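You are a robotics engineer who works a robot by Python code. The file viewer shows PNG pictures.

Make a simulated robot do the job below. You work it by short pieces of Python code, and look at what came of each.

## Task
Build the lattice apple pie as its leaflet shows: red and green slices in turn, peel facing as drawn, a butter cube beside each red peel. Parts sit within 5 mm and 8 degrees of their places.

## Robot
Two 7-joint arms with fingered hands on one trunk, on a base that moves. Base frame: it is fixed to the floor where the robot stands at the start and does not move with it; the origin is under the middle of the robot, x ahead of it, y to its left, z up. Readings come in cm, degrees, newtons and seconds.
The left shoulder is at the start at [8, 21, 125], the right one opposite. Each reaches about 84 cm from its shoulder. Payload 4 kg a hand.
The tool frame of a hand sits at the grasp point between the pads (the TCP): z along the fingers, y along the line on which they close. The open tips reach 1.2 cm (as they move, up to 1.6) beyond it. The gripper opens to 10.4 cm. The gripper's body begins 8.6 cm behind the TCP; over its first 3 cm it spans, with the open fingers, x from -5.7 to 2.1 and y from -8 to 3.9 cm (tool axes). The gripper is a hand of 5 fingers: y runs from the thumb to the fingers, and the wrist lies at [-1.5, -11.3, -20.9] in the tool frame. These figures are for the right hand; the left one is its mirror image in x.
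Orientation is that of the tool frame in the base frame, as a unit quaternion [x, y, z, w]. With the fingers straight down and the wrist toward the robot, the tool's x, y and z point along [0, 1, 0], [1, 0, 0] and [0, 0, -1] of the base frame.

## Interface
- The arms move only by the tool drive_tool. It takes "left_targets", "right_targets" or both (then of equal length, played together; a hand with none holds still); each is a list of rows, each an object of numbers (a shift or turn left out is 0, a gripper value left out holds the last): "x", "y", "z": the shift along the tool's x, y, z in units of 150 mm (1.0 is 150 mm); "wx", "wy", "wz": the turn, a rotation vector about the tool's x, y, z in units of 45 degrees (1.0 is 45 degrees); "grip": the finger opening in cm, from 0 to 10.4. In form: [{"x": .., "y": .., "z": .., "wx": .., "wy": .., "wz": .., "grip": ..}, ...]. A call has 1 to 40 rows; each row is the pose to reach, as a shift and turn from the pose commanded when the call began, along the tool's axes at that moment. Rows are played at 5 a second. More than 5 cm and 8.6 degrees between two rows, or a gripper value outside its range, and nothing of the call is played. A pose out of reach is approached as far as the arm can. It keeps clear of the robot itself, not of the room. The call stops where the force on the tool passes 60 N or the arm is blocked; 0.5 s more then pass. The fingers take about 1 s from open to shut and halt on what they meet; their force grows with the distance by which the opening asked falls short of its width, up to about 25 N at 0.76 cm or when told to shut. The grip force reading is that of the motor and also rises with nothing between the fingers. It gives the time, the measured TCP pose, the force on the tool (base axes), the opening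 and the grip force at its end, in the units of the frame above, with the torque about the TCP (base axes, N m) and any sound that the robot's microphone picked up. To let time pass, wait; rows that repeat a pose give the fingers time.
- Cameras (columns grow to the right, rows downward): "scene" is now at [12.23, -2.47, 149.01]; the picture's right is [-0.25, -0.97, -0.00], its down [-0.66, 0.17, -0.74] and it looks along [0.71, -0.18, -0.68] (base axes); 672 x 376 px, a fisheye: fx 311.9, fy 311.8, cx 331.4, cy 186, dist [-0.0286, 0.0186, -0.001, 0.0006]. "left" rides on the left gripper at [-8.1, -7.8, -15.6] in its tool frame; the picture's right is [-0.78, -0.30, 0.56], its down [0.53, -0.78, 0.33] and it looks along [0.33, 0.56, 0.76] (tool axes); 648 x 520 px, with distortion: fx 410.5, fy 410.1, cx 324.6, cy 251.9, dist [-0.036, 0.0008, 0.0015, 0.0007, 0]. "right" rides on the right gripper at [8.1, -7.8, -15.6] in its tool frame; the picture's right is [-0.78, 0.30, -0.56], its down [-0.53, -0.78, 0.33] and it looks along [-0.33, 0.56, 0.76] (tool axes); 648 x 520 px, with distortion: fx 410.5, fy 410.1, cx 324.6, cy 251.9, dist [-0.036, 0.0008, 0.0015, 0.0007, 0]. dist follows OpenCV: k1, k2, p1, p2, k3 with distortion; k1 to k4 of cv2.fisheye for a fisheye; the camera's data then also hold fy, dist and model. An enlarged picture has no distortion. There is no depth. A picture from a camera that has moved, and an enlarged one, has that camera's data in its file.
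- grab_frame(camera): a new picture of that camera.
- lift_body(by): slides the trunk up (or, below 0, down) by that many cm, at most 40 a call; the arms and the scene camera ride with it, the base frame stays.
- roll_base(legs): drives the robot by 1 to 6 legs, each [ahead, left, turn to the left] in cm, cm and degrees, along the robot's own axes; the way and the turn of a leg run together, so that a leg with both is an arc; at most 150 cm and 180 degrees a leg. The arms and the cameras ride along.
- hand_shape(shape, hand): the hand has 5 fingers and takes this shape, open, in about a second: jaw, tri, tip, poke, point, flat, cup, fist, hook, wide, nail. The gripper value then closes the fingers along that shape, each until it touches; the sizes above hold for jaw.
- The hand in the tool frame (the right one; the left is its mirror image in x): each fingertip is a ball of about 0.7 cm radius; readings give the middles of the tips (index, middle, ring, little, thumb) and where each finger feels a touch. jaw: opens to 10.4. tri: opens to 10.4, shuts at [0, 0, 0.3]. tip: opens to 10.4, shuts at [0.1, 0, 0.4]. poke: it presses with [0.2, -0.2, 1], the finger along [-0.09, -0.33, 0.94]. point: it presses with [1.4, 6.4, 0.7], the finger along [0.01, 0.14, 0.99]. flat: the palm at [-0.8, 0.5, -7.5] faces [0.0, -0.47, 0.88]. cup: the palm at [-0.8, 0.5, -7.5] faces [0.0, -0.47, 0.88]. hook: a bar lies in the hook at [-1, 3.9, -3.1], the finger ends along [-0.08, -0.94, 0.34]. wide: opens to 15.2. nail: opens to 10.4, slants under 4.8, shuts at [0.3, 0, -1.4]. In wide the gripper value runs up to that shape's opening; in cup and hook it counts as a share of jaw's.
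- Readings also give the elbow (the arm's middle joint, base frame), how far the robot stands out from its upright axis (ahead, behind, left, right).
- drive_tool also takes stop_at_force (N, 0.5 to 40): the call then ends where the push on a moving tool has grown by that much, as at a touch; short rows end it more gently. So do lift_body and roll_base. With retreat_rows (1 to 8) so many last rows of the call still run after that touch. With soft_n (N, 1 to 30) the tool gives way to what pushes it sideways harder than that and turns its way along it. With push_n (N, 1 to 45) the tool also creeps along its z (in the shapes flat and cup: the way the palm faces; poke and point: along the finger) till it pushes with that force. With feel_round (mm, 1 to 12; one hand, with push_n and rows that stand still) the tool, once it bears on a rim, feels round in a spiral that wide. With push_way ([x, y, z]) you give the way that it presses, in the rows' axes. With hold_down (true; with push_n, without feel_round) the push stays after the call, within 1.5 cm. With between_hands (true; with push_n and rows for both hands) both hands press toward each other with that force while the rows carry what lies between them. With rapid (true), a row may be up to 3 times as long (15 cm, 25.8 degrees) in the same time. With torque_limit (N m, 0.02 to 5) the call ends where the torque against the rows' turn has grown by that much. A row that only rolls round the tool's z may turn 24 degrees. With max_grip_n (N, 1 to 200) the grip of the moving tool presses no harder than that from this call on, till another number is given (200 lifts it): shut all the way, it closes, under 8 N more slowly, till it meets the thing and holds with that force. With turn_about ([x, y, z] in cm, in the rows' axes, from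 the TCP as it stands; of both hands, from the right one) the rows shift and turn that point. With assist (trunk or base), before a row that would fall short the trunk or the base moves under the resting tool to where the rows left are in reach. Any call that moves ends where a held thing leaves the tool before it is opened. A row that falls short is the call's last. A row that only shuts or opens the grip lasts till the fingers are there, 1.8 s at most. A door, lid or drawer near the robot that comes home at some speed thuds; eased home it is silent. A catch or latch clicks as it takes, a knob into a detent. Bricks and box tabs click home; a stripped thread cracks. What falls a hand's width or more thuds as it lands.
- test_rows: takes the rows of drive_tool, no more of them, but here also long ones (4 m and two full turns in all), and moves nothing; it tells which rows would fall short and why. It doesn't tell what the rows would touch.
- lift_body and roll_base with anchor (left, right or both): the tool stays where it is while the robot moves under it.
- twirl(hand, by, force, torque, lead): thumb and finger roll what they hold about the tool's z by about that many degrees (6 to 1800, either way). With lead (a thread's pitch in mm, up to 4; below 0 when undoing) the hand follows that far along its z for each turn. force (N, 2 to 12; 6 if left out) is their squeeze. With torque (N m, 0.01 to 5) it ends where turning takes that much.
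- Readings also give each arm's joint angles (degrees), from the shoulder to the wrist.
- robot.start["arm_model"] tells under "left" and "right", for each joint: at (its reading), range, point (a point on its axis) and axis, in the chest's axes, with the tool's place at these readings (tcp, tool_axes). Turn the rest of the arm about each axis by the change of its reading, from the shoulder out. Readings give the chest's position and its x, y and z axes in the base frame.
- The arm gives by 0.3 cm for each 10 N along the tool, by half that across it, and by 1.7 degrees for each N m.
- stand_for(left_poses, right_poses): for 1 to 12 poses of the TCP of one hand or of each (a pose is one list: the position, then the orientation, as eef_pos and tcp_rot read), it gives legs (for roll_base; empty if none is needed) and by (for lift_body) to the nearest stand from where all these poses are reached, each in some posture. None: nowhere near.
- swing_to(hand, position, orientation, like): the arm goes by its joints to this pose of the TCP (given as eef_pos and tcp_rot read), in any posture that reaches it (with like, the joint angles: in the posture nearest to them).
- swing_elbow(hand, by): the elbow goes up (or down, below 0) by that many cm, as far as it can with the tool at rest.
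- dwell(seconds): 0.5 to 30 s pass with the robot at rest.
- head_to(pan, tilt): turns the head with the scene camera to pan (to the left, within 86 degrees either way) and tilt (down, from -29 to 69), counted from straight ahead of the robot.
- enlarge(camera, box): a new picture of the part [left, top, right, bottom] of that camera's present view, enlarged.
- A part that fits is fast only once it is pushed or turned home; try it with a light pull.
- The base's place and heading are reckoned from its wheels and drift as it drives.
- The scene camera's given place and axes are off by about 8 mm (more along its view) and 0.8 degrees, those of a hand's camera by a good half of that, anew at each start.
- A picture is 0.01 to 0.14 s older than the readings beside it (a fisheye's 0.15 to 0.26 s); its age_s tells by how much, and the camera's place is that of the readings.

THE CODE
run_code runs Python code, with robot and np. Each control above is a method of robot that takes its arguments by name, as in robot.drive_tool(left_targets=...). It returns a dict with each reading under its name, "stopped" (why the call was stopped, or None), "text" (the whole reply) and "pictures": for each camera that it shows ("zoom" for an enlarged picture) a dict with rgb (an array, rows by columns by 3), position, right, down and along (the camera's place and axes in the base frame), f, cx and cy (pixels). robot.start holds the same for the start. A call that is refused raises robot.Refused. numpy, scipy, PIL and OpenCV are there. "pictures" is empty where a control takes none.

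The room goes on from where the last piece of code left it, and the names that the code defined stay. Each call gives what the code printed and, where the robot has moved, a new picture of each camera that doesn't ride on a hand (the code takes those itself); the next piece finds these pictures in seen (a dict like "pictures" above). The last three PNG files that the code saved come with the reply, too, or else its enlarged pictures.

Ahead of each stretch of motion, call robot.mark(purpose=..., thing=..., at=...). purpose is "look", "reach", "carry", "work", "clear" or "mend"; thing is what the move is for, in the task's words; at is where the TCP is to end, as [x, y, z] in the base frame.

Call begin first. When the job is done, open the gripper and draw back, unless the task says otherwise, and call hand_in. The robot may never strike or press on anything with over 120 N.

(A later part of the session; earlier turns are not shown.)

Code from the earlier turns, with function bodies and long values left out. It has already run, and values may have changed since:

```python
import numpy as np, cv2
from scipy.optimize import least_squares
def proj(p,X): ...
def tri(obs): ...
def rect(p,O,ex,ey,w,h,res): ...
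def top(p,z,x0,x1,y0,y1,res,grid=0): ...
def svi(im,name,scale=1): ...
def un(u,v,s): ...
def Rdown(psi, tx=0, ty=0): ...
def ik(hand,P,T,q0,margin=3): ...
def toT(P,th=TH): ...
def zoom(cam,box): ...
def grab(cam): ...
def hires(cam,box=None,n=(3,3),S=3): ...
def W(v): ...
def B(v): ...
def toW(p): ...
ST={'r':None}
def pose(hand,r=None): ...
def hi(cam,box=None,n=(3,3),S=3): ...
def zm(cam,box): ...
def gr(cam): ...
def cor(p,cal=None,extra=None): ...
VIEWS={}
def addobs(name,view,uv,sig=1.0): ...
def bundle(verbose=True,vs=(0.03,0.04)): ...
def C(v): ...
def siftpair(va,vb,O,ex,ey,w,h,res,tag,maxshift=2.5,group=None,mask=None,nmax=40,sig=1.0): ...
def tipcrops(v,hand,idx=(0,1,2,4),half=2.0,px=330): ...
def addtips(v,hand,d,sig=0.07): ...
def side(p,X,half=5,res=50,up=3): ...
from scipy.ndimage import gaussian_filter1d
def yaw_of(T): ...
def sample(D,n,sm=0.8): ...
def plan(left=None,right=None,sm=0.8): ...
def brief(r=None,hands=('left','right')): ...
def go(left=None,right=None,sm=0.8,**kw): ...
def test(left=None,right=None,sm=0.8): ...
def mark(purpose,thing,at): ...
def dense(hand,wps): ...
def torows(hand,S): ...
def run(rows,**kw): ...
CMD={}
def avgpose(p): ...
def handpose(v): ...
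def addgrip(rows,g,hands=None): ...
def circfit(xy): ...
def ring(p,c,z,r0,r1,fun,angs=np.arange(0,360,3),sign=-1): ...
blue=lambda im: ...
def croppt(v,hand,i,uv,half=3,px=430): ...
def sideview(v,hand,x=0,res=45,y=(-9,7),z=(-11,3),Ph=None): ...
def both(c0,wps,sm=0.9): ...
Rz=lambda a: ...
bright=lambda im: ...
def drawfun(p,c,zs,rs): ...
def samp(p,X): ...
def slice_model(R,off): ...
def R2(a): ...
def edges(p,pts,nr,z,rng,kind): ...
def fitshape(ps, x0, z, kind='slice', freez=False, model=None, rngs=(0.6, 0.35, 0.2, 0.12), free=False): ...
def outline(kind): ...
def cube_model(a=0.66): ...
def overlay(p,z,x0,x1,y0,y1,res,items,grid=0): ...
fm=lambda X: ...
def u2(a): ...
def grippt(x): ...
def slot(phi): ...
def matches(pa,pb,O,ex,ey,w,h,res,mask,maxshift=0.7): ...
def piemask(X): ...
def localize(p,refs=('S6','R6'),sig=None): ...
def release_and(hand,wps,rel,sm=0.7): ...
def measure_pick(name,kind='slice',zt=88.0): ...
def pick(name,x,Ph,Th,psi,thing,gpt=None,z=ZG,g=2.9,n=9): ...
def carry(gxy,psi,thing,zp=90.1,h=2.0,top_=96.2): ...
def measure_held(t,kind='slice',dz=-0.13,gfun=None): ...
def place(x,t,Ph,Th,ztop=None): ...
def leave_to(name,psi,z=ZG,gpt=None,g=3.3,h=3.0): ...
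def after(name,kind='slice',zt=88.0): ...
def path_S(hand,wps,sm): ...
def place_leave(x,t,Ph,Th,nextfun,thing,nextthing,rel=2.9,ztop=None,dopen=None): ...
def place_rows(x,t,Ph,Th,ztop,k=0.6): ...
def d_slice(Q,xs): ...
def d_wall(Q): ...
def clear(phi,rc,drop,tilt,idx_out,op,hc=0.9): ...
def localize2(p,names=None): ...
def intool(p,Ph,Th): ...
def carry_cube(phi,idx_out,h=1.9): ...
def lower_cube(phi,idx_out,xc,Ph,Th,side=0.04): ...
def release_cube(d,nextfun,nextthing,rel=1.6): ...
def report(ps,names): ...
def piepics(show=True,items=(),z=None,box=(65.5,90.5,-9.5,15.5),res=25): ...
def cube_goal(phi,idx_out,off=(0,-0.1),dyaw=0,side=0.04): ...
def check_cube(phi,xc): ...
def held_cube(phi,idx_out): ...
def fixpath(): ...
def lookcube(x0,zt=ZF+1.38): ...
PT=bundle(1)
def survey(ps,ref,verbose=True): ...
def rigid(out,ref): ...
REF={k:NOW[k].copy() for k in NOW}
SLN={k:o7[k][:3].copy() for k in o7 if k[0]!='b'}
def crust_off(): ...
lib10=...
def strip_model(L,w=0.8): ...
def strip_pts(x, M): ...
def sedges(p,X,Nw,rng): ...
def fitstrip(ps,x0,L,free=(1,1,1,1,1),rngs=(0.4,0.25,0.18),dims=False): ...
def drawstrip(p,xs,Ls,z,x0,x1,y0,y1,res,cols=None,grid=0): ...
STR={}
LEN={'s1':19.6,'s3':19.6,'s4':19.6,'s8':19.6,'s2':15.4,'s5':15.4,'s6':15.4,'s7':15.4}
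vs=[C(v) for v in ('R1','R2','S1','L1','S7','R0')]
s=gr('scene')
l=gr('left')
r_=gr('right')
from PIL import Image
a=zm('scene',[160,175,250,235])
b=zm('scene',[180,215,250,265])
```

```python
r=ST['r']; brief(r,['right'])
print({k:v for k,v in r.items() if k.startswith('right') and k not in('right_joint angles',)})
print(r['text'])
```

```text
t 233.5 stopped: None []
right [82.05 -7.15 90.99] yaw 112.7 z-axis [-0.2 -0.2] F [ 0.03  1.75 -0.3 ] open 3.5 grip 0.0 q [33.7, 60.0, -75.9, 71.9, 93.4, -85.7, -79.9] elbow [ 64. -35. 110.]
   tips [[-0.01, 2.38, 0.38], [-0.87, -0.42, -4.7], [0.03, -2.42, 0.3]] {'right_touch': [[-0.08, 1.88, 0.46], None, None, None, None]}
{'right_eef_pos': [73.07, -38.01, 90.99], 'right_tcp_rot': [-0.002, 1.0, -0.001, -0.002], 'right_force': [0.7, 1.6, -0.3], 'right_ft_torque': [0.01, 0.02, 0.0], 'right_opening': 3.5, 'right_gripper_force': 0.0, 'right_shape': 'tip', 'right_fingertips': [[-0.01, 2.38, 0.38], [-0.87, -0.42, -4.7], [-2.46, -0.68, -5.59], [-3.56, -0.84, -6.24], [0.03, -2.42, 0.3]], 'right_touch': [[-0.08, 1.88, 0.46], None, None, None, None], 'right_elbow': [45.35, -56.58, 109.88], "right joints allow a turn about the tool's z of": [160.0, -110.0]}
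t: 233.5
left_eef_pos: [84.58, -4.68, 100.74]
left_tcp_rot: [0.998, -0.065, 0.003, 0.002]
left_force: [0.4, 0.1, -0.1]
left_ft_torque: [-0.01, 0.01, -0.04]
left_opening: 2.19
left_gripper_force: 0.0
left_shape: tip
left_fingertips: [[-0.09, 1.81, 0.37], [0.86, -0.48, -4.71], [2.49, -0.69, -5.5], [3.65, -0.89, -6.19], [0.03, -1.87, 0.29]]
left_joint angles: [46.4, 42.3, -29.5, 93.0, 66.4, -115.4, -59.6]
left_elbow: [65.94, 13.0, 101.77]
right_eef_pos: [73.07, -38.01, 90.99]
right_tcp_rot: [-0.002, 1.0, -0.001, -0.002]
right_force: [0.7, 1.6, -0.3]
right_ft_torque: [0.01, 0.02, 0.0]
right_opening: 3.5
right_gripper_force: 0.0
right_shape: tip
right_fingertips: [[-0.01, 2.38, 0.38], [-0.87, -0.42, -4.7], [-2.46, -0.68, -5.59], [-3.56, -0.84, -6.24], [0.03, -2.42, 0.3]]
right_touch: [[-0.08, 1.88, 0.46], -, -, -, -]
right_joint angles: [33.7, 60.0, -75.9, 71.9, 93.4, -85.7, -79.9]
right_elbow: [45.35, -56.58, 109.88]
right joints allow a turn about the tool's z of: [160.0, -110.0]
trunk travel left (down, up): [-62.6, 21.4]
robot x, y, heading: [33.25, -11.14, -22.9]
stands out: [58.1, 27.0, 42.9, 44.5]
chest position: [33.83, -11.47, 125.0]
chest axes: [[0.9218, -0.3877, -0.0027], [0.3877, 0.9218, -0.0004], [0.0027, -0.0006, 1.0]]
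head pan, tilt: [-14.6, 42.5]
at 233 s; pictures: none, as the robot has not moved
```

```python
def spt(x,off): return x[:2]+R2(x[2])@np.array([0,off])
x=STR['s8']; gp=np.r_[spt(x,-2.3)-0.15*u2(x[2]),88.2]
P0=CMD['right'][0]
wp=[dict(p=P0+[0,0,2.6],v=1.5),dict(p=P0+[1.5,-0.8,4.2],R=Rdown(100),v=2.5),dict(p=np.r_[gp[:2]+[-2.5,0.3],94.5],R=Rdown(15),g=2.4),dict(p=gp+[0,0,2.8],R=Rdown(x[2]),v=1.6)]
rows=plan(right=wp,sm=0.7); tr=robot.test_rows(**rows)['text']; print(len(rows['right_targets']),tr)
if tr.startswith('every'):
    mark('reach','long pastry strip',gp); run(rows)
    p=avgpose(gr('right')); svi(p['rgb'],'a.png',1.5)
    q=C(p); Ph,Th=handpose(p); print(Ph,yaw_of(Th))
    xs=[fitstrip([q],STR[k],LEN[k],free=(1,1,1,0,0)) for k in ('s8','s7')]; print(xs)
    svi(drawstrip(q,[a[0] for a in xs],[19.6,15.4],87.95,91,103,-21,3,45,grid=2),'b.png')
```

```text
20 every row is in reach
right fingertips at the last pose, as now bent (base frame): [[85.7, -47.9, 90.6], [82.7, -47.6, 95.7], [81.8, -48.9, 96.6], [81.2, -49.9, 97.2], [81.3, -45.9, 90.7]]
t 238.0 stopped: None []
right [ 95.01 -11.33  91.  ] yaw -2.2 z-axis [-0.2 -0. ] F [ 0.18  0.08 -0.1 ] open 2.29 grip 0.2 q [32.2, 54.1, -74.8, 81.8, 25.8, -70.8, 46.9] elbow [ 63. -34. 107.]
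   tips [[0.04, 1.93, 0.35], [-0.87, -0.42, -4.7], [-0.01, -1.97, 0.33]] {}
   meas-cmd [-0.06  0.11  0.  ] [-0.03  0.16 -0.17]
[ 95.06 -11.39  90.92] -2.1483510620001165
[(array([95.3 , -9.17, -1.91, 87.94, -0.19]), [(175, 14)]), (array([ 98.8 , -10.04,  -6.21,  87.94,  -0.26]), [(146, 14)])]
at 238 s; pictures: scene, a.png, b.png
```

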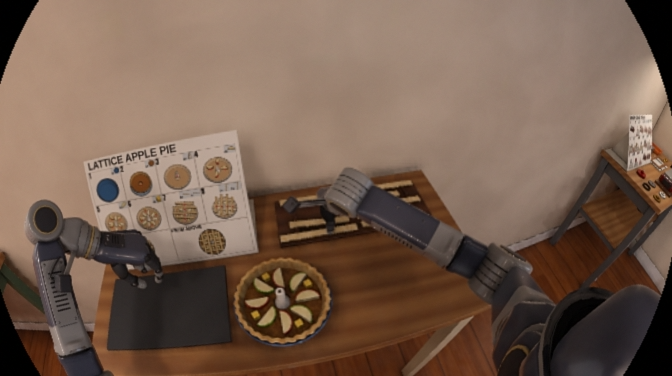

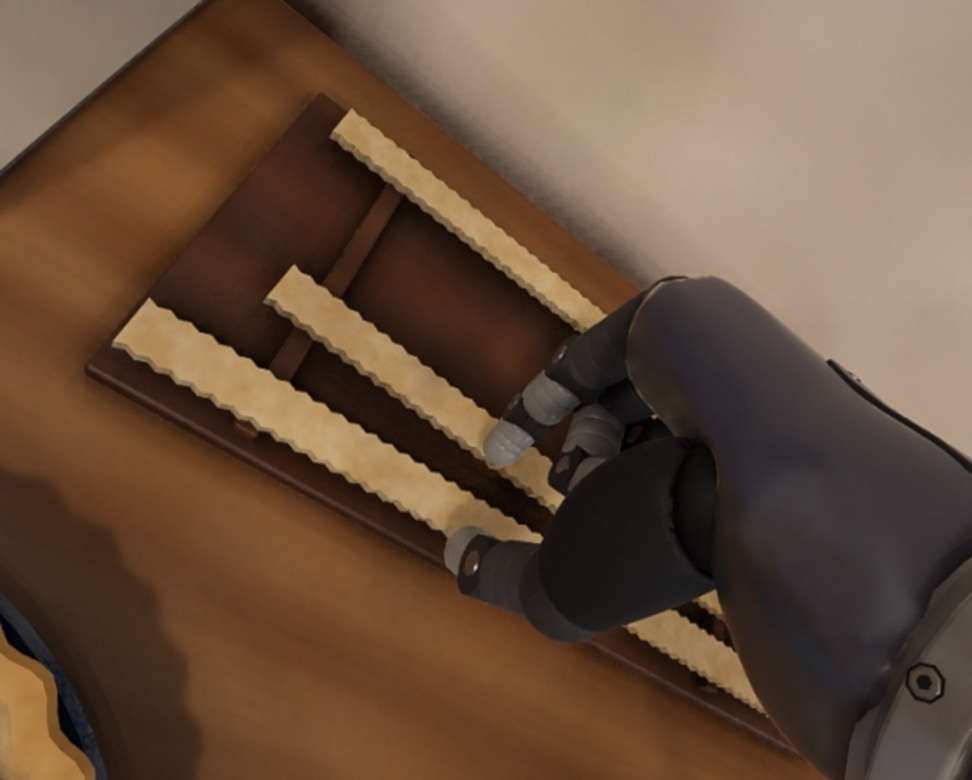

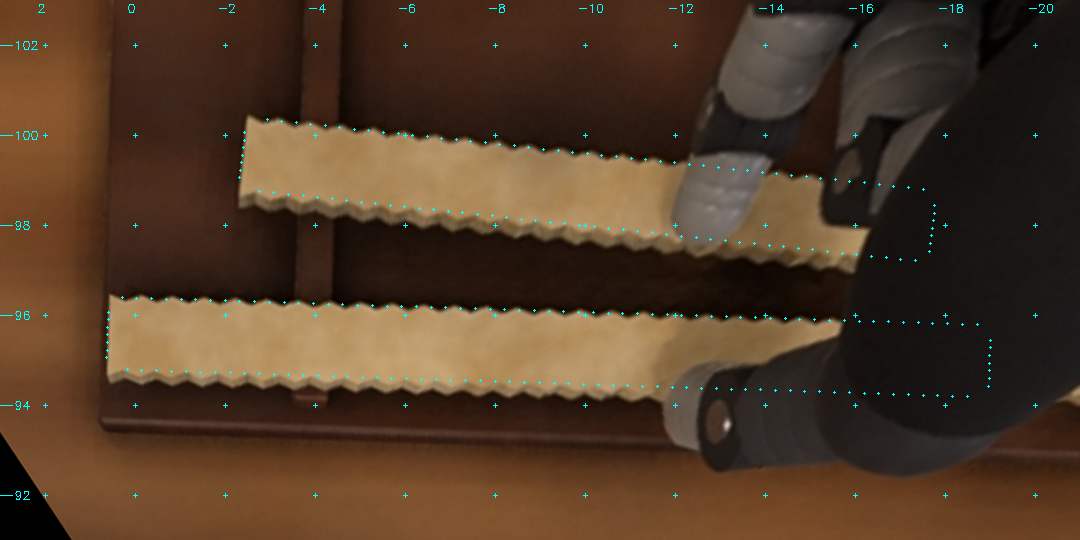

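```python
def spick(x,off,Ph,thing,side=0.0,z=88.2,n=9,R=None,g=None):
    zc=0.6*Ph[2]+0.4*CMD['right'][0][2]
    CMD['right']=(np.r_[Ph[:2],zc],CMD['right'][1]); gp=np.r_[spt(x,off)+side*u2(x[2]),z]
    R=Rdown(x[2]) if R is None else R
    mark('reach',thing,gp); w0=dict(p=gp+[0,0,1.7],R=R,v=1.2)
    if g is not None: w0['g']=g
    rows=plan(right=[w0,dict(p=gp,v=1.1)],sm=0.6)
    r=run(addgrip(rows,0.0),max_grip_n=n); t_=r.get('right_touch') or [None]*5
    ok=r['right_gripper_force']>0.5*n and t_[0] is not None and t_[4] is not None
    print('PICK OK' if ok else 'CHECK PICK'); return ok
STR['s8']=xs[0][0]; STR['s7']=xs[1][0]
spick(STR['s8'],-2.3,Ph,'long pastry strip',side=-0.22)
p=avgpose(gr('right')); svi(p['rgb'],'a.png',1.5)
q=C(p); Ph,Th=handpose(p); print(Ph,yaw_of(Th))
xs=[fitstrip([q],STR[k],LEN[k],free=(1,1,1,0,0)) for k in ('s8','s7')]; print(xs)
svi(drawstrip(q,[a[0] for a in xs],[19.6,15.4],87.95,91,103,-21,3,45,grid=2),'b.png')
```

```text
t 240.5 stopped: None []
right [ 95.01 -11.41  88.14] yaw -2.0 z-axis [-0.2 -0. ] F [0.37 0.15 1.2 ] open 1.37 grip 9.0 q [32.4, 51.2, -76.1, 79.5, 23.1, -67.1, 46.9] elbow [ 62. -33. 106.]
   tips [[0.09, 1.23, 0.38], [-0.84, -0.34, -5.29], [0.06, -1.48, 0.27]] {'right_touch': [[0.1, 0.79, 0.35], None, None, None, [0.04, -1.0, 0.29]]}
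   meas-cmd [ 0.    0.05 -0.06] [-0.03  0.16 -0.08]
PICK OK
[ 94.97 -11.45  88.17] -2.024744391686405
[(array([95.03, -9.15, -0.66, 87.94, -0.19]), [(169, 14)]), (array([ 98.95, -10.06,  -5.87,  87.94,  -0.26]), [(118, 14)])]
at 240 s; pictures: scene, a.png, b.png
```

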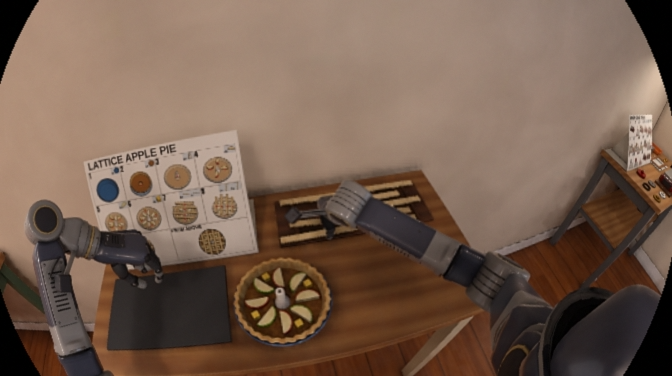

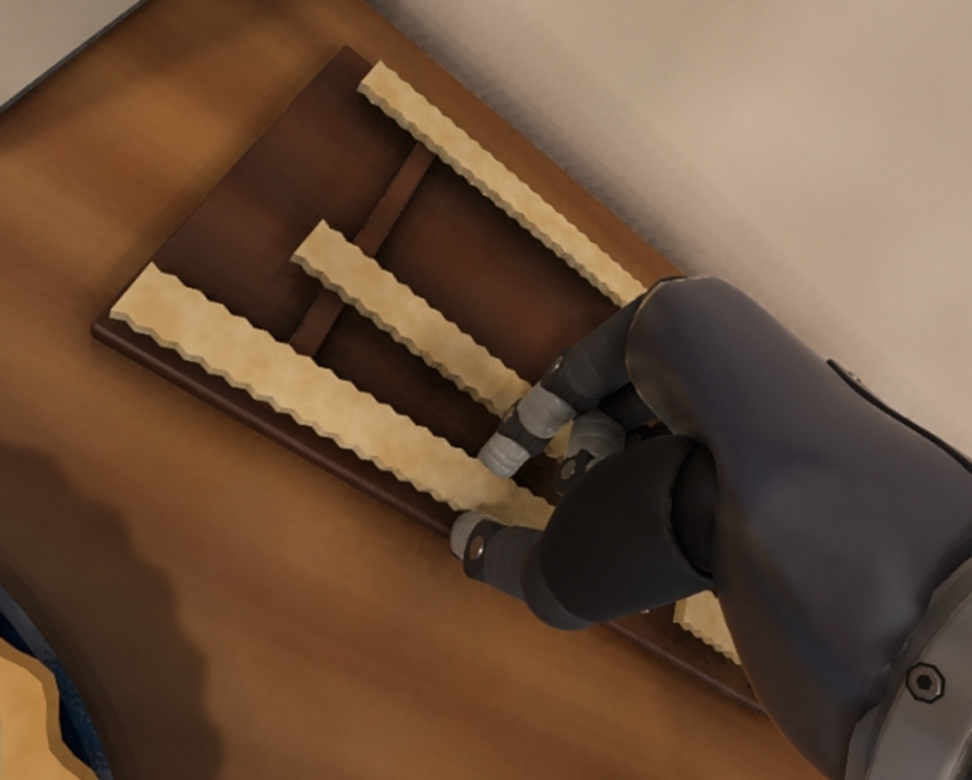

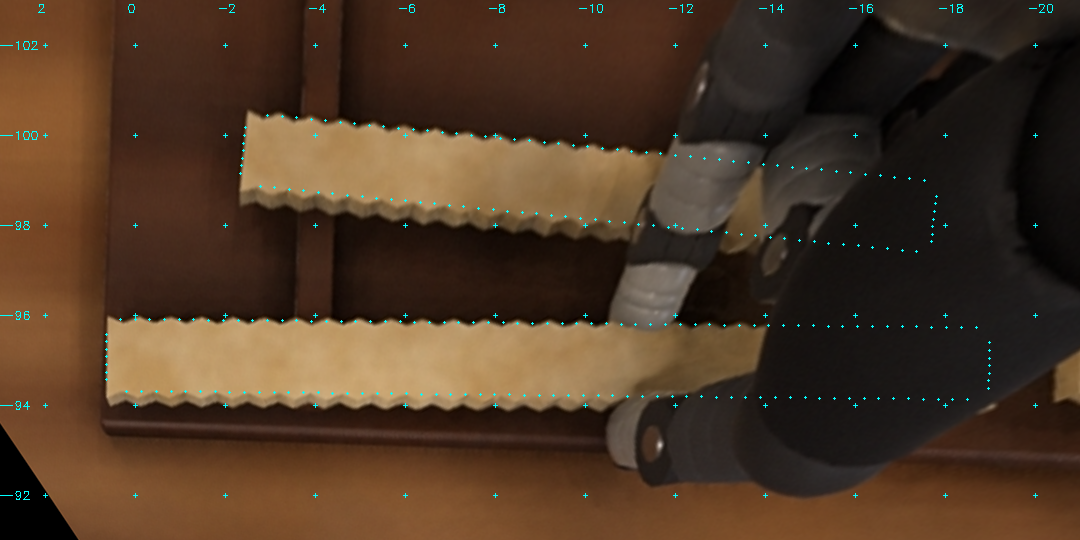

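```python
PCS=np.array([77.86,2.90])
TG={'in_near':np.r_[PCS+[-2.405,0],0],'in_far':np.r_[PCS+[2.405,0],0],'out_near':np.r_[PCS+[-6.63,0],0],'out_far':np.r_[PCS+[6.63,0],0],
    'in_left':np.r_[PCS+[0,2.405],90],'in_right':np.r_[PCS+[0,-2.405],90],'out_left':np.r_[PCS+[0,6.63],90],'out_right':np.r_[PCS+[0,-6.63],90]}
x8=xs[0][0]; Ph0,Th0=Ph,Th
mark('carry','long pastry strip',np.r_[spt(TG['in_near'],-2.3),91.4])
go(right=[dict(d=[0,0,1.5],v=1.2),dict(d=[-0.8,0.3,2.5],v=2)],sm=0.6)
p=avgpose(gr('right')); svi(p['rgb'],'a.png',1.5)
q=C(p); Ph,Th=handpose(p); print(Ph,yaw_of(Th))
s_=zm('scene',[265,170,375,255]); sc=C(s_); lq=C(avgpose(zm('left',[150,0,330,180])))
x0=x8+np.r_[Ph[:2]-Ph0[:2],0,Ph[2]-Ph0[2],0]
print(x0); 
for ps in ([q],[q,sc],[q,sc,lq]): print(fitstrip(ps,x0,19.6))
xf=fitstrip([q,sc,lq],x0,19.6)[0]
svi(np.vstack([drawstrip(a,[xf],[19.6],xf[3],91,98,-21,3,45,grid=2) for a in (q,sc,lq)]),'b.png')
```

```text
t 241.9 stopped: None []
right [ 94.16 -11.08  92.39] yaw -2.0 z-axis [-0.2 -0. ] F [ 0.2  0.3 -0.3] open 1.37 grip 8.9 q [32.9, 54.4, -74.7, 85.1, 25.9, -73.5, 47.5] elbow [ 62. -34. 107.]
   tips [[0.09, 1.22, 0.37], [-0.81, -0.22, -5.91], [0.06, -1.48, 0.27]] {'right_touch': [[0.08, 0.81, 0.38], None, None, None, [-0.02, -0.82, 0.25]]}
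   meas-cmd [-0.05  0.08  0.19] [-0.03  0.16 -0.08]
[ 94.14 -11.14  92.25] -1.9934809579038761
[94.2  -8.84 -0.66 92.02 -0.19]
(array([93.9 , -9.1 ,  1.57, 92.56,  1.9 ]), [(161, 14)])
(array([94.24, -8.84, -1.38, 91.85, -3.35]), [(151, 14), (136, 24)])
(array([94.04, -8.87, -1.56, 92.22, -3.85]), [(161, 16), (139, 25), (153, 2)])
at 242 s; pictures: scene, a.png, b.png
```

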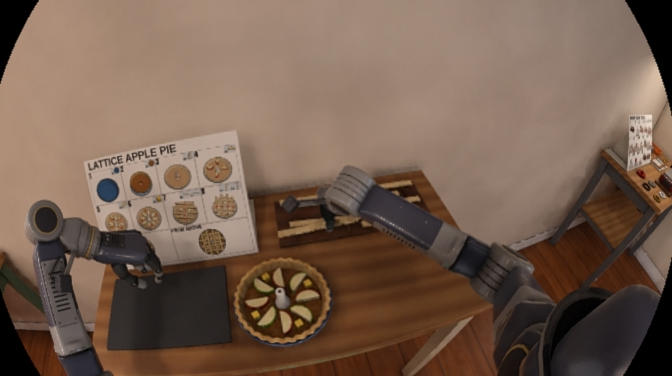

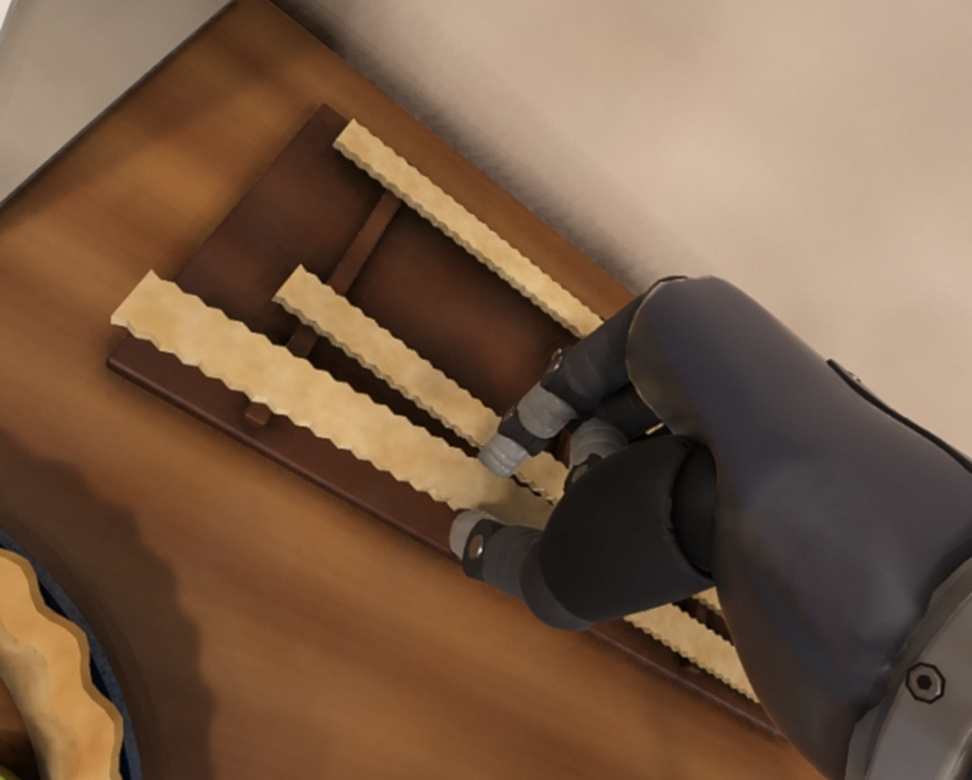

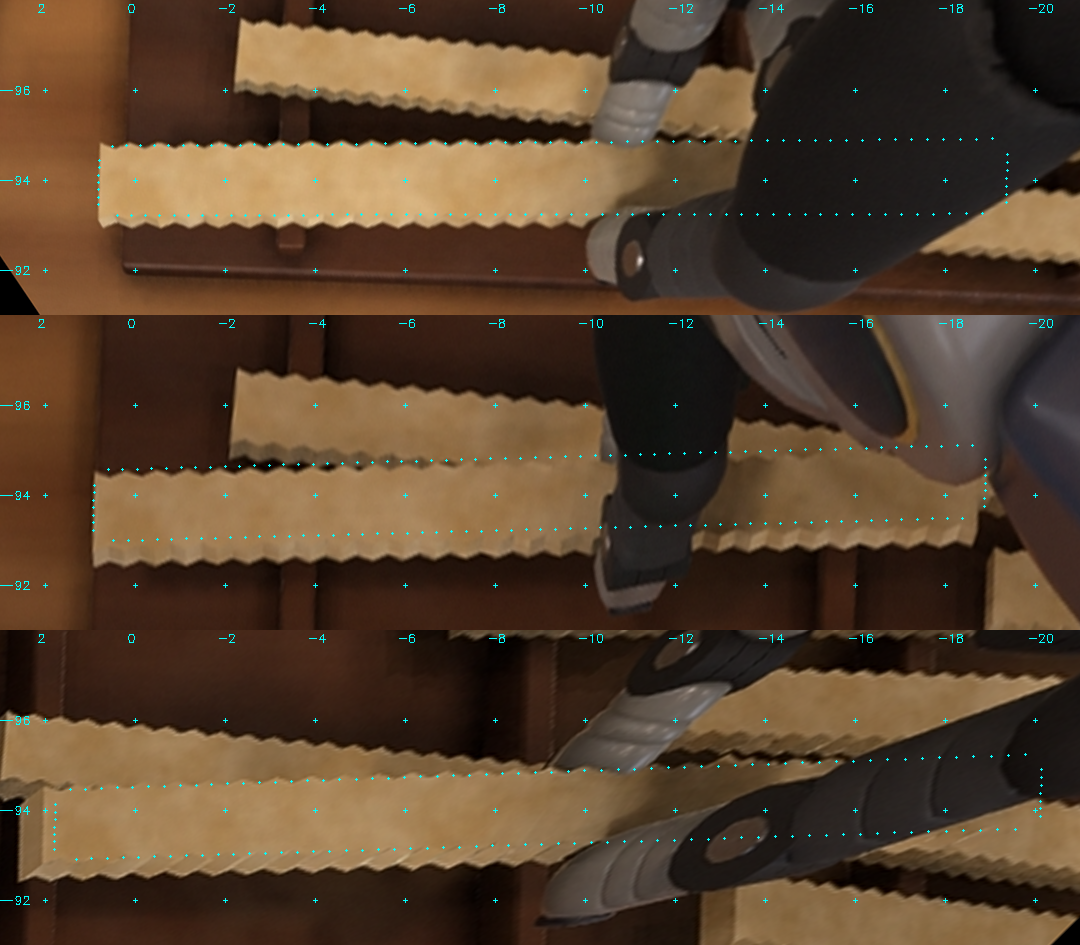

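```python
open('lib11.py','w').write('''
def sedges2(p,X,Nw,rng):
    s=np.arange(-rng-0.2,rng+0.2,0.015); Q=X[:,None]+s[None,:,None]*np.c_[Nw,0*Nw[:,0]][:,None]
    im=samp(p,Q)+1; rr,gg,bb=im[...,0],im[...,1],im[...,2]
    good=(gg/rr>0.66)&(gg/rr<0.89)&(bb/rr>0.30)&(bb/rr<0.64)&(rr>55)
    g=np.sqrt((gaussian_filter1d(np.log(im+15),1.8,axis=1,order=1)**2).mean(-1))
    g2=g*np.roll(good,7,axis=1)*np.roll(good,11,axis=1)*(np.roll(im.sum(-1),-6,axis=1)>8); g2[:,:11]=0; g2[:,-8:]=0
    g2=np.where(g2>0.012,np.minimum(g2,0.045)+0.05*g2,0)*np.exp(-0.5*(s/rng)**2); k=g2.argmax(1); i=np.arange(len(X))
    for _ in range(4):
        k=np.clip(k,1,len(s)-2); k=k+(g[i,k+1]>g[i,k])-((g[i,k-1]>g[i,k])&(g[i,k+1]<=g[i,k])).astype(int)
    return Q[i,k],g2.max(1)>0
def silh(p,x,M,N,th=0.5):
    X=strip_pts(x,M); Nw=N@R2(x[2]).T; fac=((p['position'][:2]-X[:,:2])*Nw).sum(1)>0; X[fac,2]-=th; return X,Nw,fac
def fitsil(ps,x0,L,free=(1,1,1,1,1),rngs=(0.4,0.25,0.16),pr=(0.3,0.3,3,0.3,3.),w=0.8):
    x=np.array(x0,float); M,N=strip_model(L,w); free=np.array(free,bool); pr=np.array(pr); x00=x.copy()
    for rng in rngs:
        E=[]
        for p in ps:
            X,Nw,fac=silh(p,x,M,N); e,ok=sedges2(p,X,Nw,rng); E.append((p,e[ok],ok,fac,np.where(abs(N[ok,1])>0,1.5,1)))
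        def f(y):
            z=x.copy(); z[free]=y; Xz=strip_pts(z,M); out=[]
            for p,e,ok,fac,w_ in E:
                o=p['position']; q=o+(e-o)*(((Xz[:,2]-0.5*fac)[ok]-o[2])/(e[:,2]-o[2]))[:,None]
                d=((((q[:,:2]-z[:2])@R2(z[2]))-M[ok])*N[ok]).sum(1)
                out.append(w_*np.sign(d)*np.sqrt(np.log1p((d/0.08)**2)))
            return np.r_[np.concatenate(out),(z-x00)/pr]
        s=least_squares(f,x[free]); x[free]=s.x
    info=[(int((ok&(abs(N[:,0])>0)).sum()),int((ok&(abs(N[:,1])>0)).sum())) for p,e,ok,fac,w_ in E]
    return x,info
def drawsil(p,xs,Ls,z,x0,x1,y0,y1,res,cols=None,grid=0):
    im=top(p,z,x0,x1,y0,y1,res,grid).copy(); o=p['position']
    for j,(x,L) in enumerate(zip(xs,Ls)):
        X=silh(p,x,*strip_model(L))[0][::2]; q=o+(X-o)*((z-o[2])/(X[:,2]-o[2]))[:,None]
        for a in q: cv2.circle(im,(int(round((y1-a[1])*res)),int(round((x1-a[0])*res))),1,(cols or [(0,255,255)]*9)[j],-1)
    return im
''')
exec(compile(open('lib11.py').read(),'lib11.py','exec'))
for ps in ([q],[q,sc],[q,sc,lq]): print(fitsil(ps,x0,19.6))
xf=fitsil([q,sc,lq],x0,19.6)[0]
svi(np.vstack([drawsil(a,[xf],[19.6],xf[3],91,98,-21,3,45,grid=2) for a in (q,sc,lq)]),'b.png')
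```

```text
(array([93.91, -9.  , -0.27, 92.52, -1.34]), [(155, 16)])
(array([94.18, -8.85, -1.33, 91.88, -3.29]), [(161, 14), (184, 24)])
(array([94.12, -8.89, -0.08, 92.05, -1.39]), [(160, 14), (188, 24), (177, 17)])
at 242 s; pictures: b.png
```

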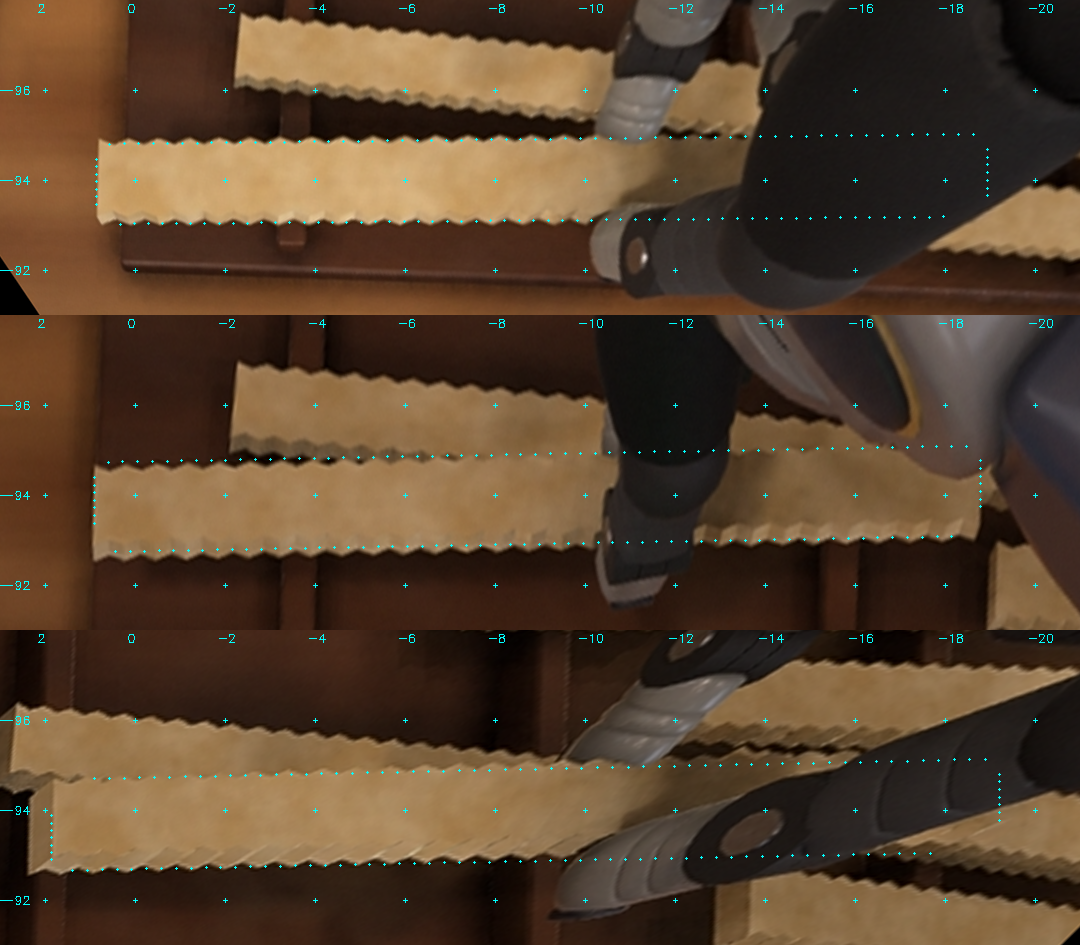

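```python
za=avgpose(zm('right',[280,200,440,440])); 
uv=proj(C(avgpose(gr('left'))),Ph+[0,0,2.5]); print(uv)
zb=avgpose(zm('left',[int(uv[0])-50,max(0,int(uv[1])-50),int(uv[0])+50,max(0,int(uv[1])-50)+100]))
svi(za['rgb'],'a.png',1.5); svi(zb['rgb'],'b.png',1.5)
print(np.asarray(za['rgb']).shape,np.asarray(zb['rgb']).shape)
```

```text
[226.04  42.91]
(520, 648, 3) (520, 648, 3)
at 242 s; pictures: a.png, b.png
```

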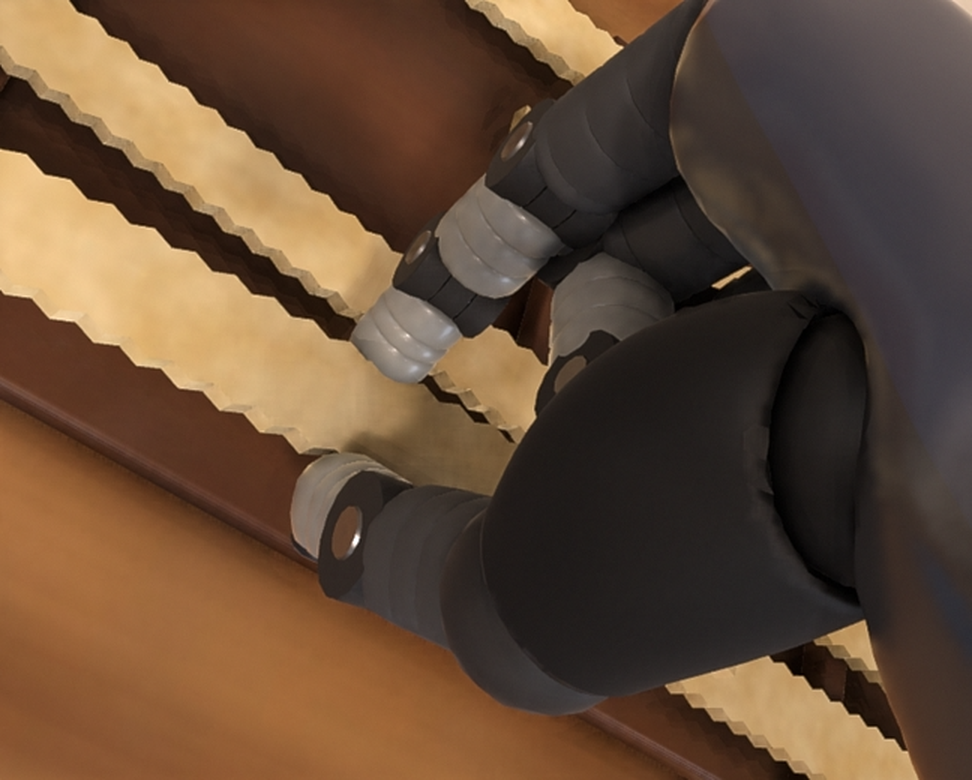

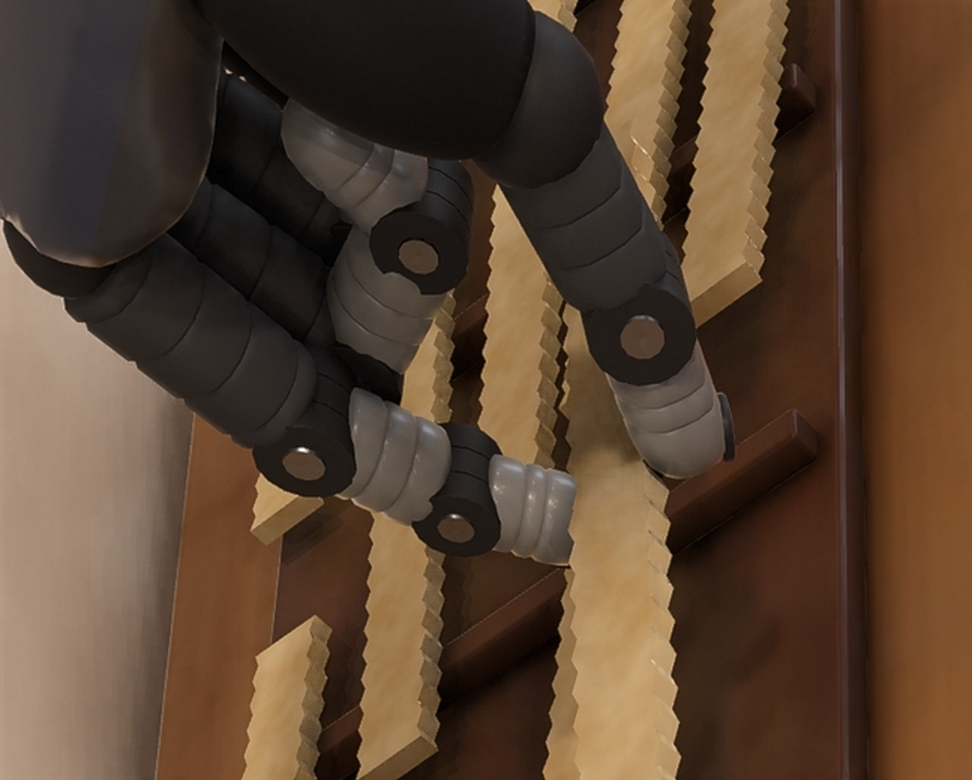

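```python
A_,B_=C(za),C(zb)
for n,ua,ub in [('index DIP',(418,247),(455,527)),('index PIP',(516,141),(304,463)),('thumb IP',(346,532),(642,337)),('middle DIP',(570,375),(418,256))]:
    X,e=tri([(A_,un(*ua,1.5)),(B_,un(*ub,1.5))]); print(n,Th.T@(X-Ph),e)
```

```text
index DIP [ 0.93  2.29 -0.92] [0.06 0.06]
index PIP [ 1.23  3.1  -3.29] [0.05 0.05]
thumb IP [ 0.96 -2.51 -1.66] [0.06 0.06]
middle DIP [-0.06 -0.2  -4.09] [0.06 0.06]
at 242 s; pictures: none, as the robot has not moved
```

```python
lz=avgpose(zm('left',[340,30,440,120])); lq2=C(lz)
v=lq2['position'][:2]-PCS; v/=np.linalg.norm(v); ex=np.r_[-v[1],v[0],0]
im=rect(lq2,np.r_[PCS,95]-3*ex,ex,[0,0,-1],6,8,100).copy()
for z in range(88,95): cv2.line(im,(0,int((95-z)*100)),(600,int((95-z)*100)),(0,255,255),1); cv2.putText(im,str(z),(3,int((95-z)*100)-3),0,0.5,(0,255,255),1)
for a in range(1,6): cv2.line(im,(a*100,0),(a*100,800),(0,255,255),1)
svi(im,'a.png'); print(lq2['position'])
```

```text
[ 70.49  33.26 116.38]
at 242 s; pictures: a.png
```

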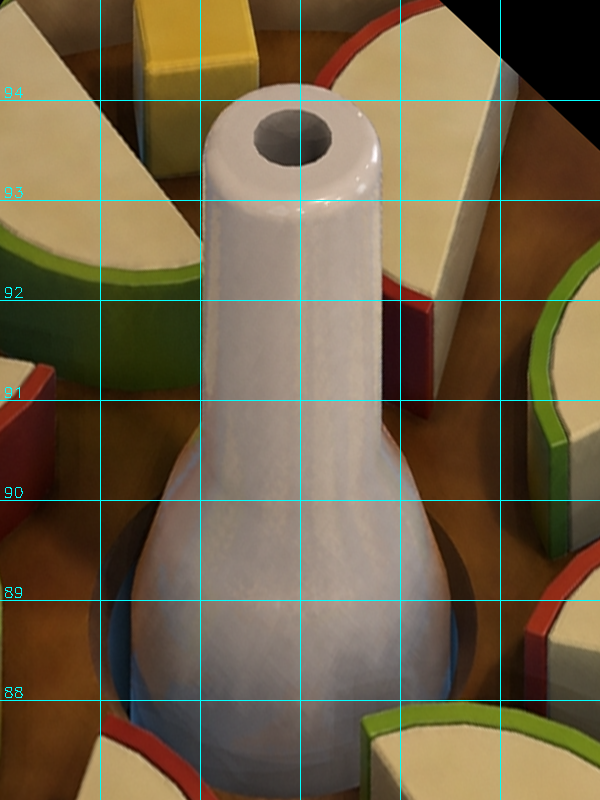

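```python
def rel(x,Ph,Th): y=yaw_of(Th); return np.r_[R2(-y)@(x[:2]-Ph[:2]),x[2]-y,x[3]-Ph[2],x[4]]
def hand_for(rl,t): y=t[2]-rl[2]; return t[:2]-R2(y)@rl[:2],y
def held(rl,Ph,Th): y=yaw_of(Th); return np.r_[Ph[:2]+R2(y)@rl[:2],y+rl[2],Ph[2]+rl[3],rl[4]]
rl=np.array([0.0,2.3,1.0,-0.35,-3.0]); print(rel(x8,Ph0,Th0),rel(xf,Ph,Th))
gxy,psi=hand_for(rl,TG['in_near']); P0=CMD['right'][0]
wp=[dict(p=np.r_[P0[:2]+[-4,2.5],95.5],v=3),dict(p=np.r_[gxy+[5,-0.8],96.3],R=Rdown(psi)),dict(p=np.r_[gxy+[0,-0.15],96.2],v=2.5),dict(p=np.r_[gxy+[0,-0.15],93.2],v=1.5)]
rows=plan(right=wp,sm=0.7); tr=robot.test_rows(**rows)['text']; print(len(rows['right_targets']),tr)
if tr.startswith('every'):
    mark('carry','long pastry strip',np.r_[gxy,91.4]); run(rows,max_grip_n=12)
    p=avgpose(gr('right')); svi(p['rgb'],'a.png',1.5)
    s_=zm('scene',[230,238,340,352]); lz=avgpose(zm('left',[260,0,520,208]))
    svi(s_['rgb'],'b.png',1.3); svi(lz['rgb'],'c.png',1.5)
```

```text
[-0.02  2.3   1.36 -0.24 -0.19] [-0.1   2.24  1.92 -0.2  -1.39]
12 every row is in reach
right fingertips at the last pose, as now bent (base frame): [[71.1, -28.9, 92.7], [69.3, -29.1, 99.0], [68.4, -30.5, 99.6], [67.8, -31.6, 100.1], [68.5, -27.9, 92.8]]
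t 244.7 stopped: None []
right [75.2   0.48 93.34] yaw -1.1 z-axis [-0.  -0.4] F [ 0.09  0.04 -1.  ] open 1.3 grip 12.0 q [22.1, 44.6, -87.9, 113.8, 9.7, -101.4, 74.4] elbow [ 62. -29. 104.]
   tips [[0.09, 1.22, 0.37], [-0.81, -0.22, -5.91], [0.04, -1.38, 0.36]] {'right_touch': [[0.11, 0.88, 0.38], None, None, None, [0.06, -0.89, 0.31]]}
   meas-cmd [-0.22  0.03  0.14] [-0.41  0.   -0.07]
at 245 s; pictures: scene, a.png, b.png, c.png
```

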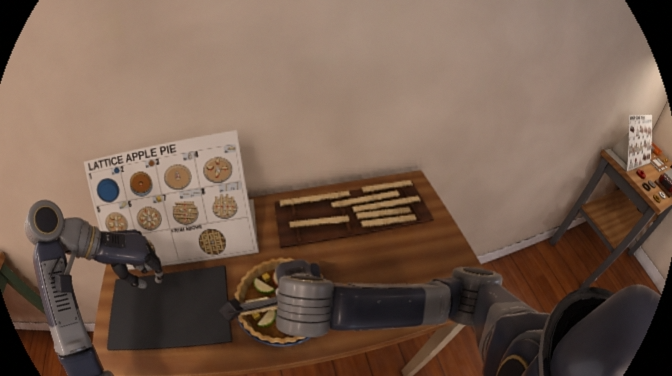

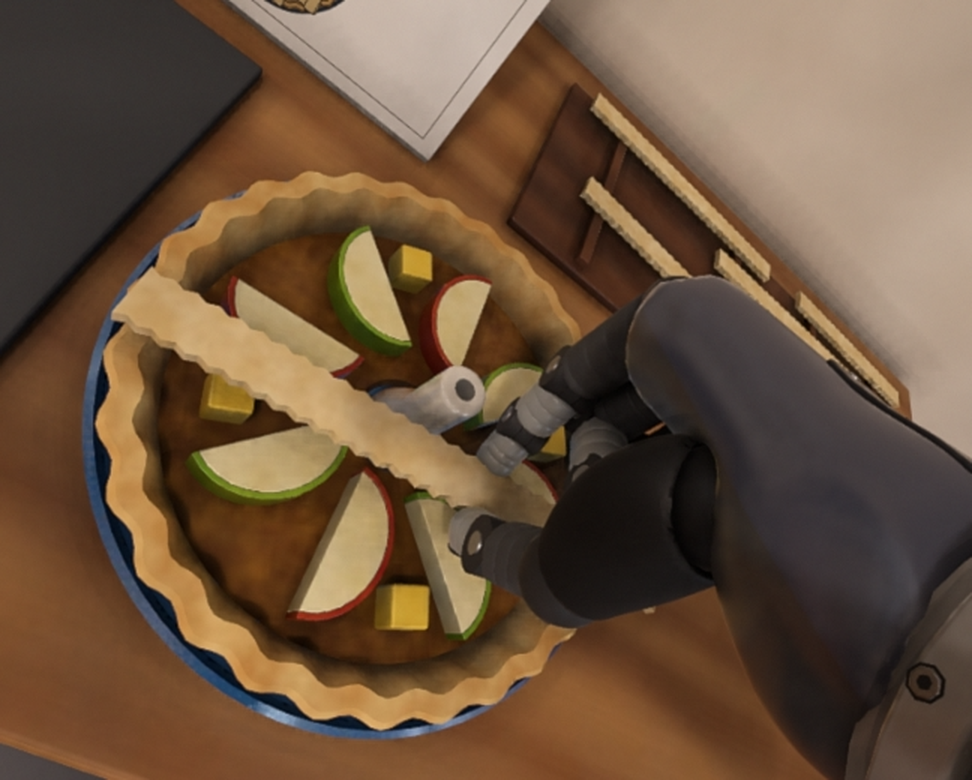

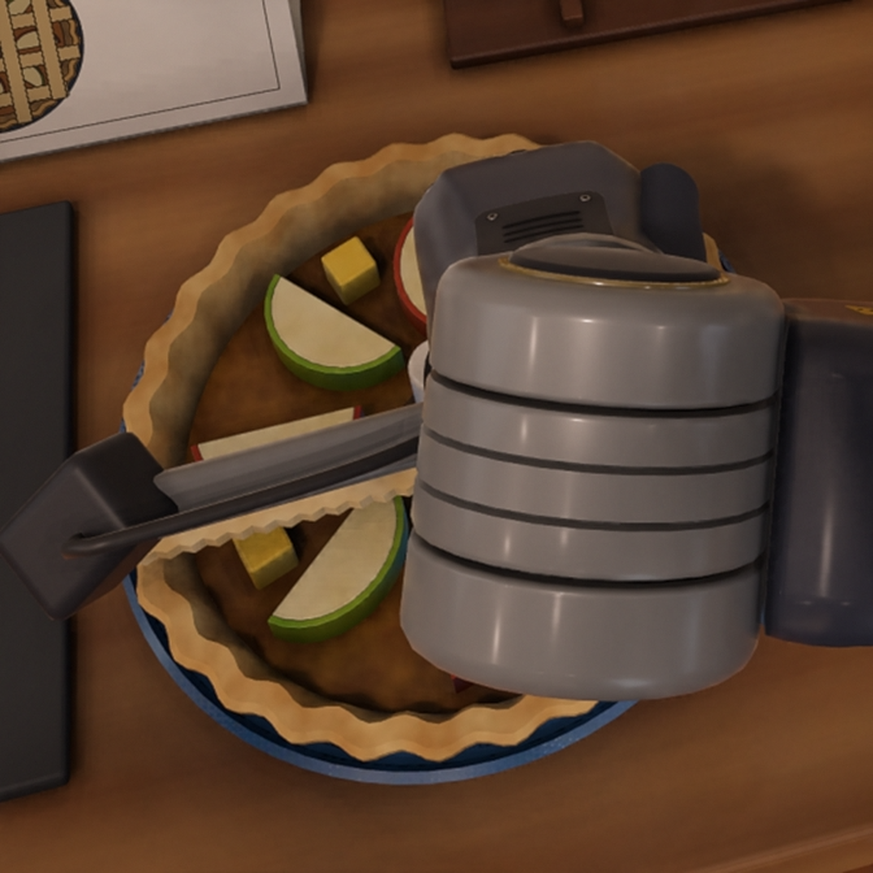

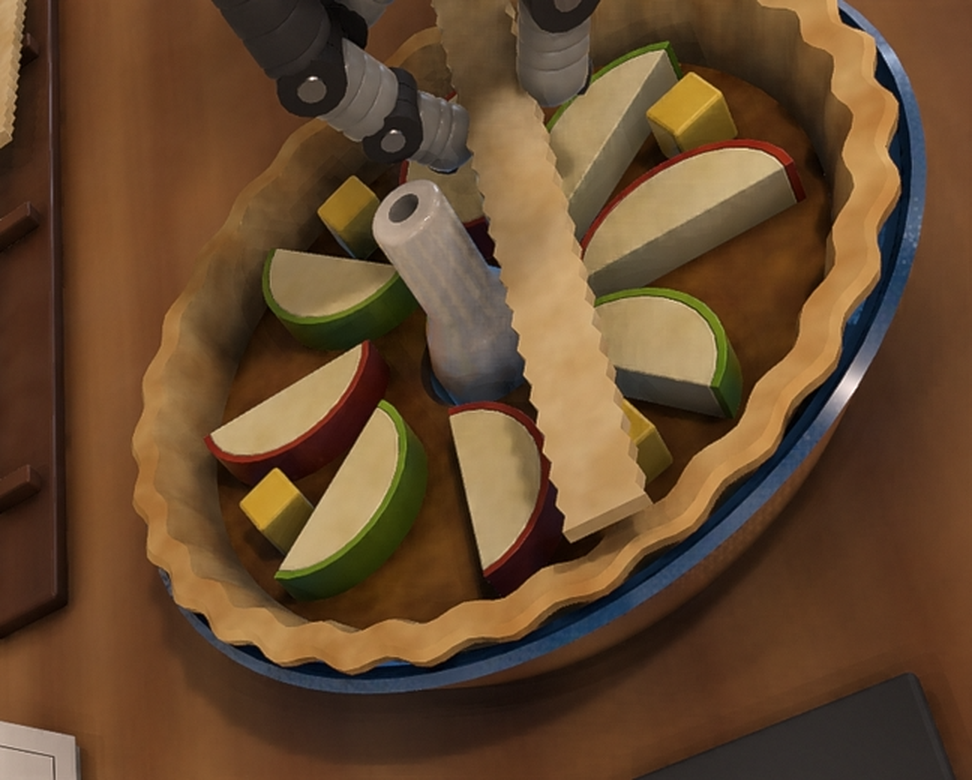

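```python
print({k:v for k,v in REF.items()}); print(SLN.keys())
SLN.update({k:REF[k][:3]+[-0.01,0.12,0] for k in list(SLN)})
def meas_strip(rl,L,views=None,show=True,pr=(0.3,0.3,3,0.2,3.),zoom=[260,0,520,208]):
    p=localize2(avgpose(gr('right'))); lz=localize2(avgpose(zm('left',zoom))); q,lq=C(p),C(lz); Ph,Th=handpose(p)
    x0=held(rl,Ph,Th); print('hand',Ph,yaw_of(Th),'expected',x0)
    print('right only',fitsil([q],x0,L,free=(1,1,1,0,0))); x,info=fitsil([q,lq],x0,L,pr=pr); print('both',x,info,'rel',rel(x,Ph,Th))
    if show: svi(np.hstack([drawsil(a,[x],[L],x[3],66,90,-9,15,27,grid=2) for a in (q,lq)]),'a.png')
    return x,Ph,Th,q,lq
x,Ph,Th,q,lq=meas_strip(rl,19.6)
print('dish',ring(q,[77.85,2.9],89.6,10.15,11.0,blue,np.arange(100,230,2)))
```

```text
{'red-90': array([76.86, -2.51, -1.23]), 'red90': array([ 78.94,   8.14, 180.05]), 'red0': array([83.22,  1.85, 90.77]), 'red180': array([ 72.62,   3.82, -90.67]), 'green135': array([ 74.81,   6.95, 223.99]), 'green45': array([ 82.45,   5.92, 135.16]), 'green-45': array([81.07, -1.72, 46.  ]), 'green-135': array([ 73.4 ,  -0.23, -46.83]), 'b-67': array([ 80.48,  -3.28, -68.59]), 'b112': array([ 75.3 ,   8.83, 112.5 ]), 'b22': array([84.07,  5.39, 24.04]), 'b202': array([  71.69,    0.41, -159.98])}
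dict_keys(['red-90', 'red90', 'red0', 'red180', 'green135', 'green45', 'green-45', 'green-135'])
landmarks right 8 386 459 [-0.01 -0.06  0.01  0.03 -0.01  0.  ]
landmarks left 8 434 510 [ 0.03 -0.06 -0.01 -0.02 -0.11  0.  ]
hand [75.31  0.51 93.31] -1.0969685021976638 expected [75.36  2.81 -0.1  92.96 -3.  ]
right only (array([75.36,  2.85, -0.32, 92.96, -3.  ]), [(159, 14)])
both [75.33  2.86 -0.65 93.06 -3.82] [(158, 14), (190, 14)] rel [-0.03  2.36  0.45 -0.25 -3.82]
dish (array([77.92,  2.87]), np.float64(10.577), np.int64(65), np.float64(0.011))
at 245 s; pictures: a.png
```

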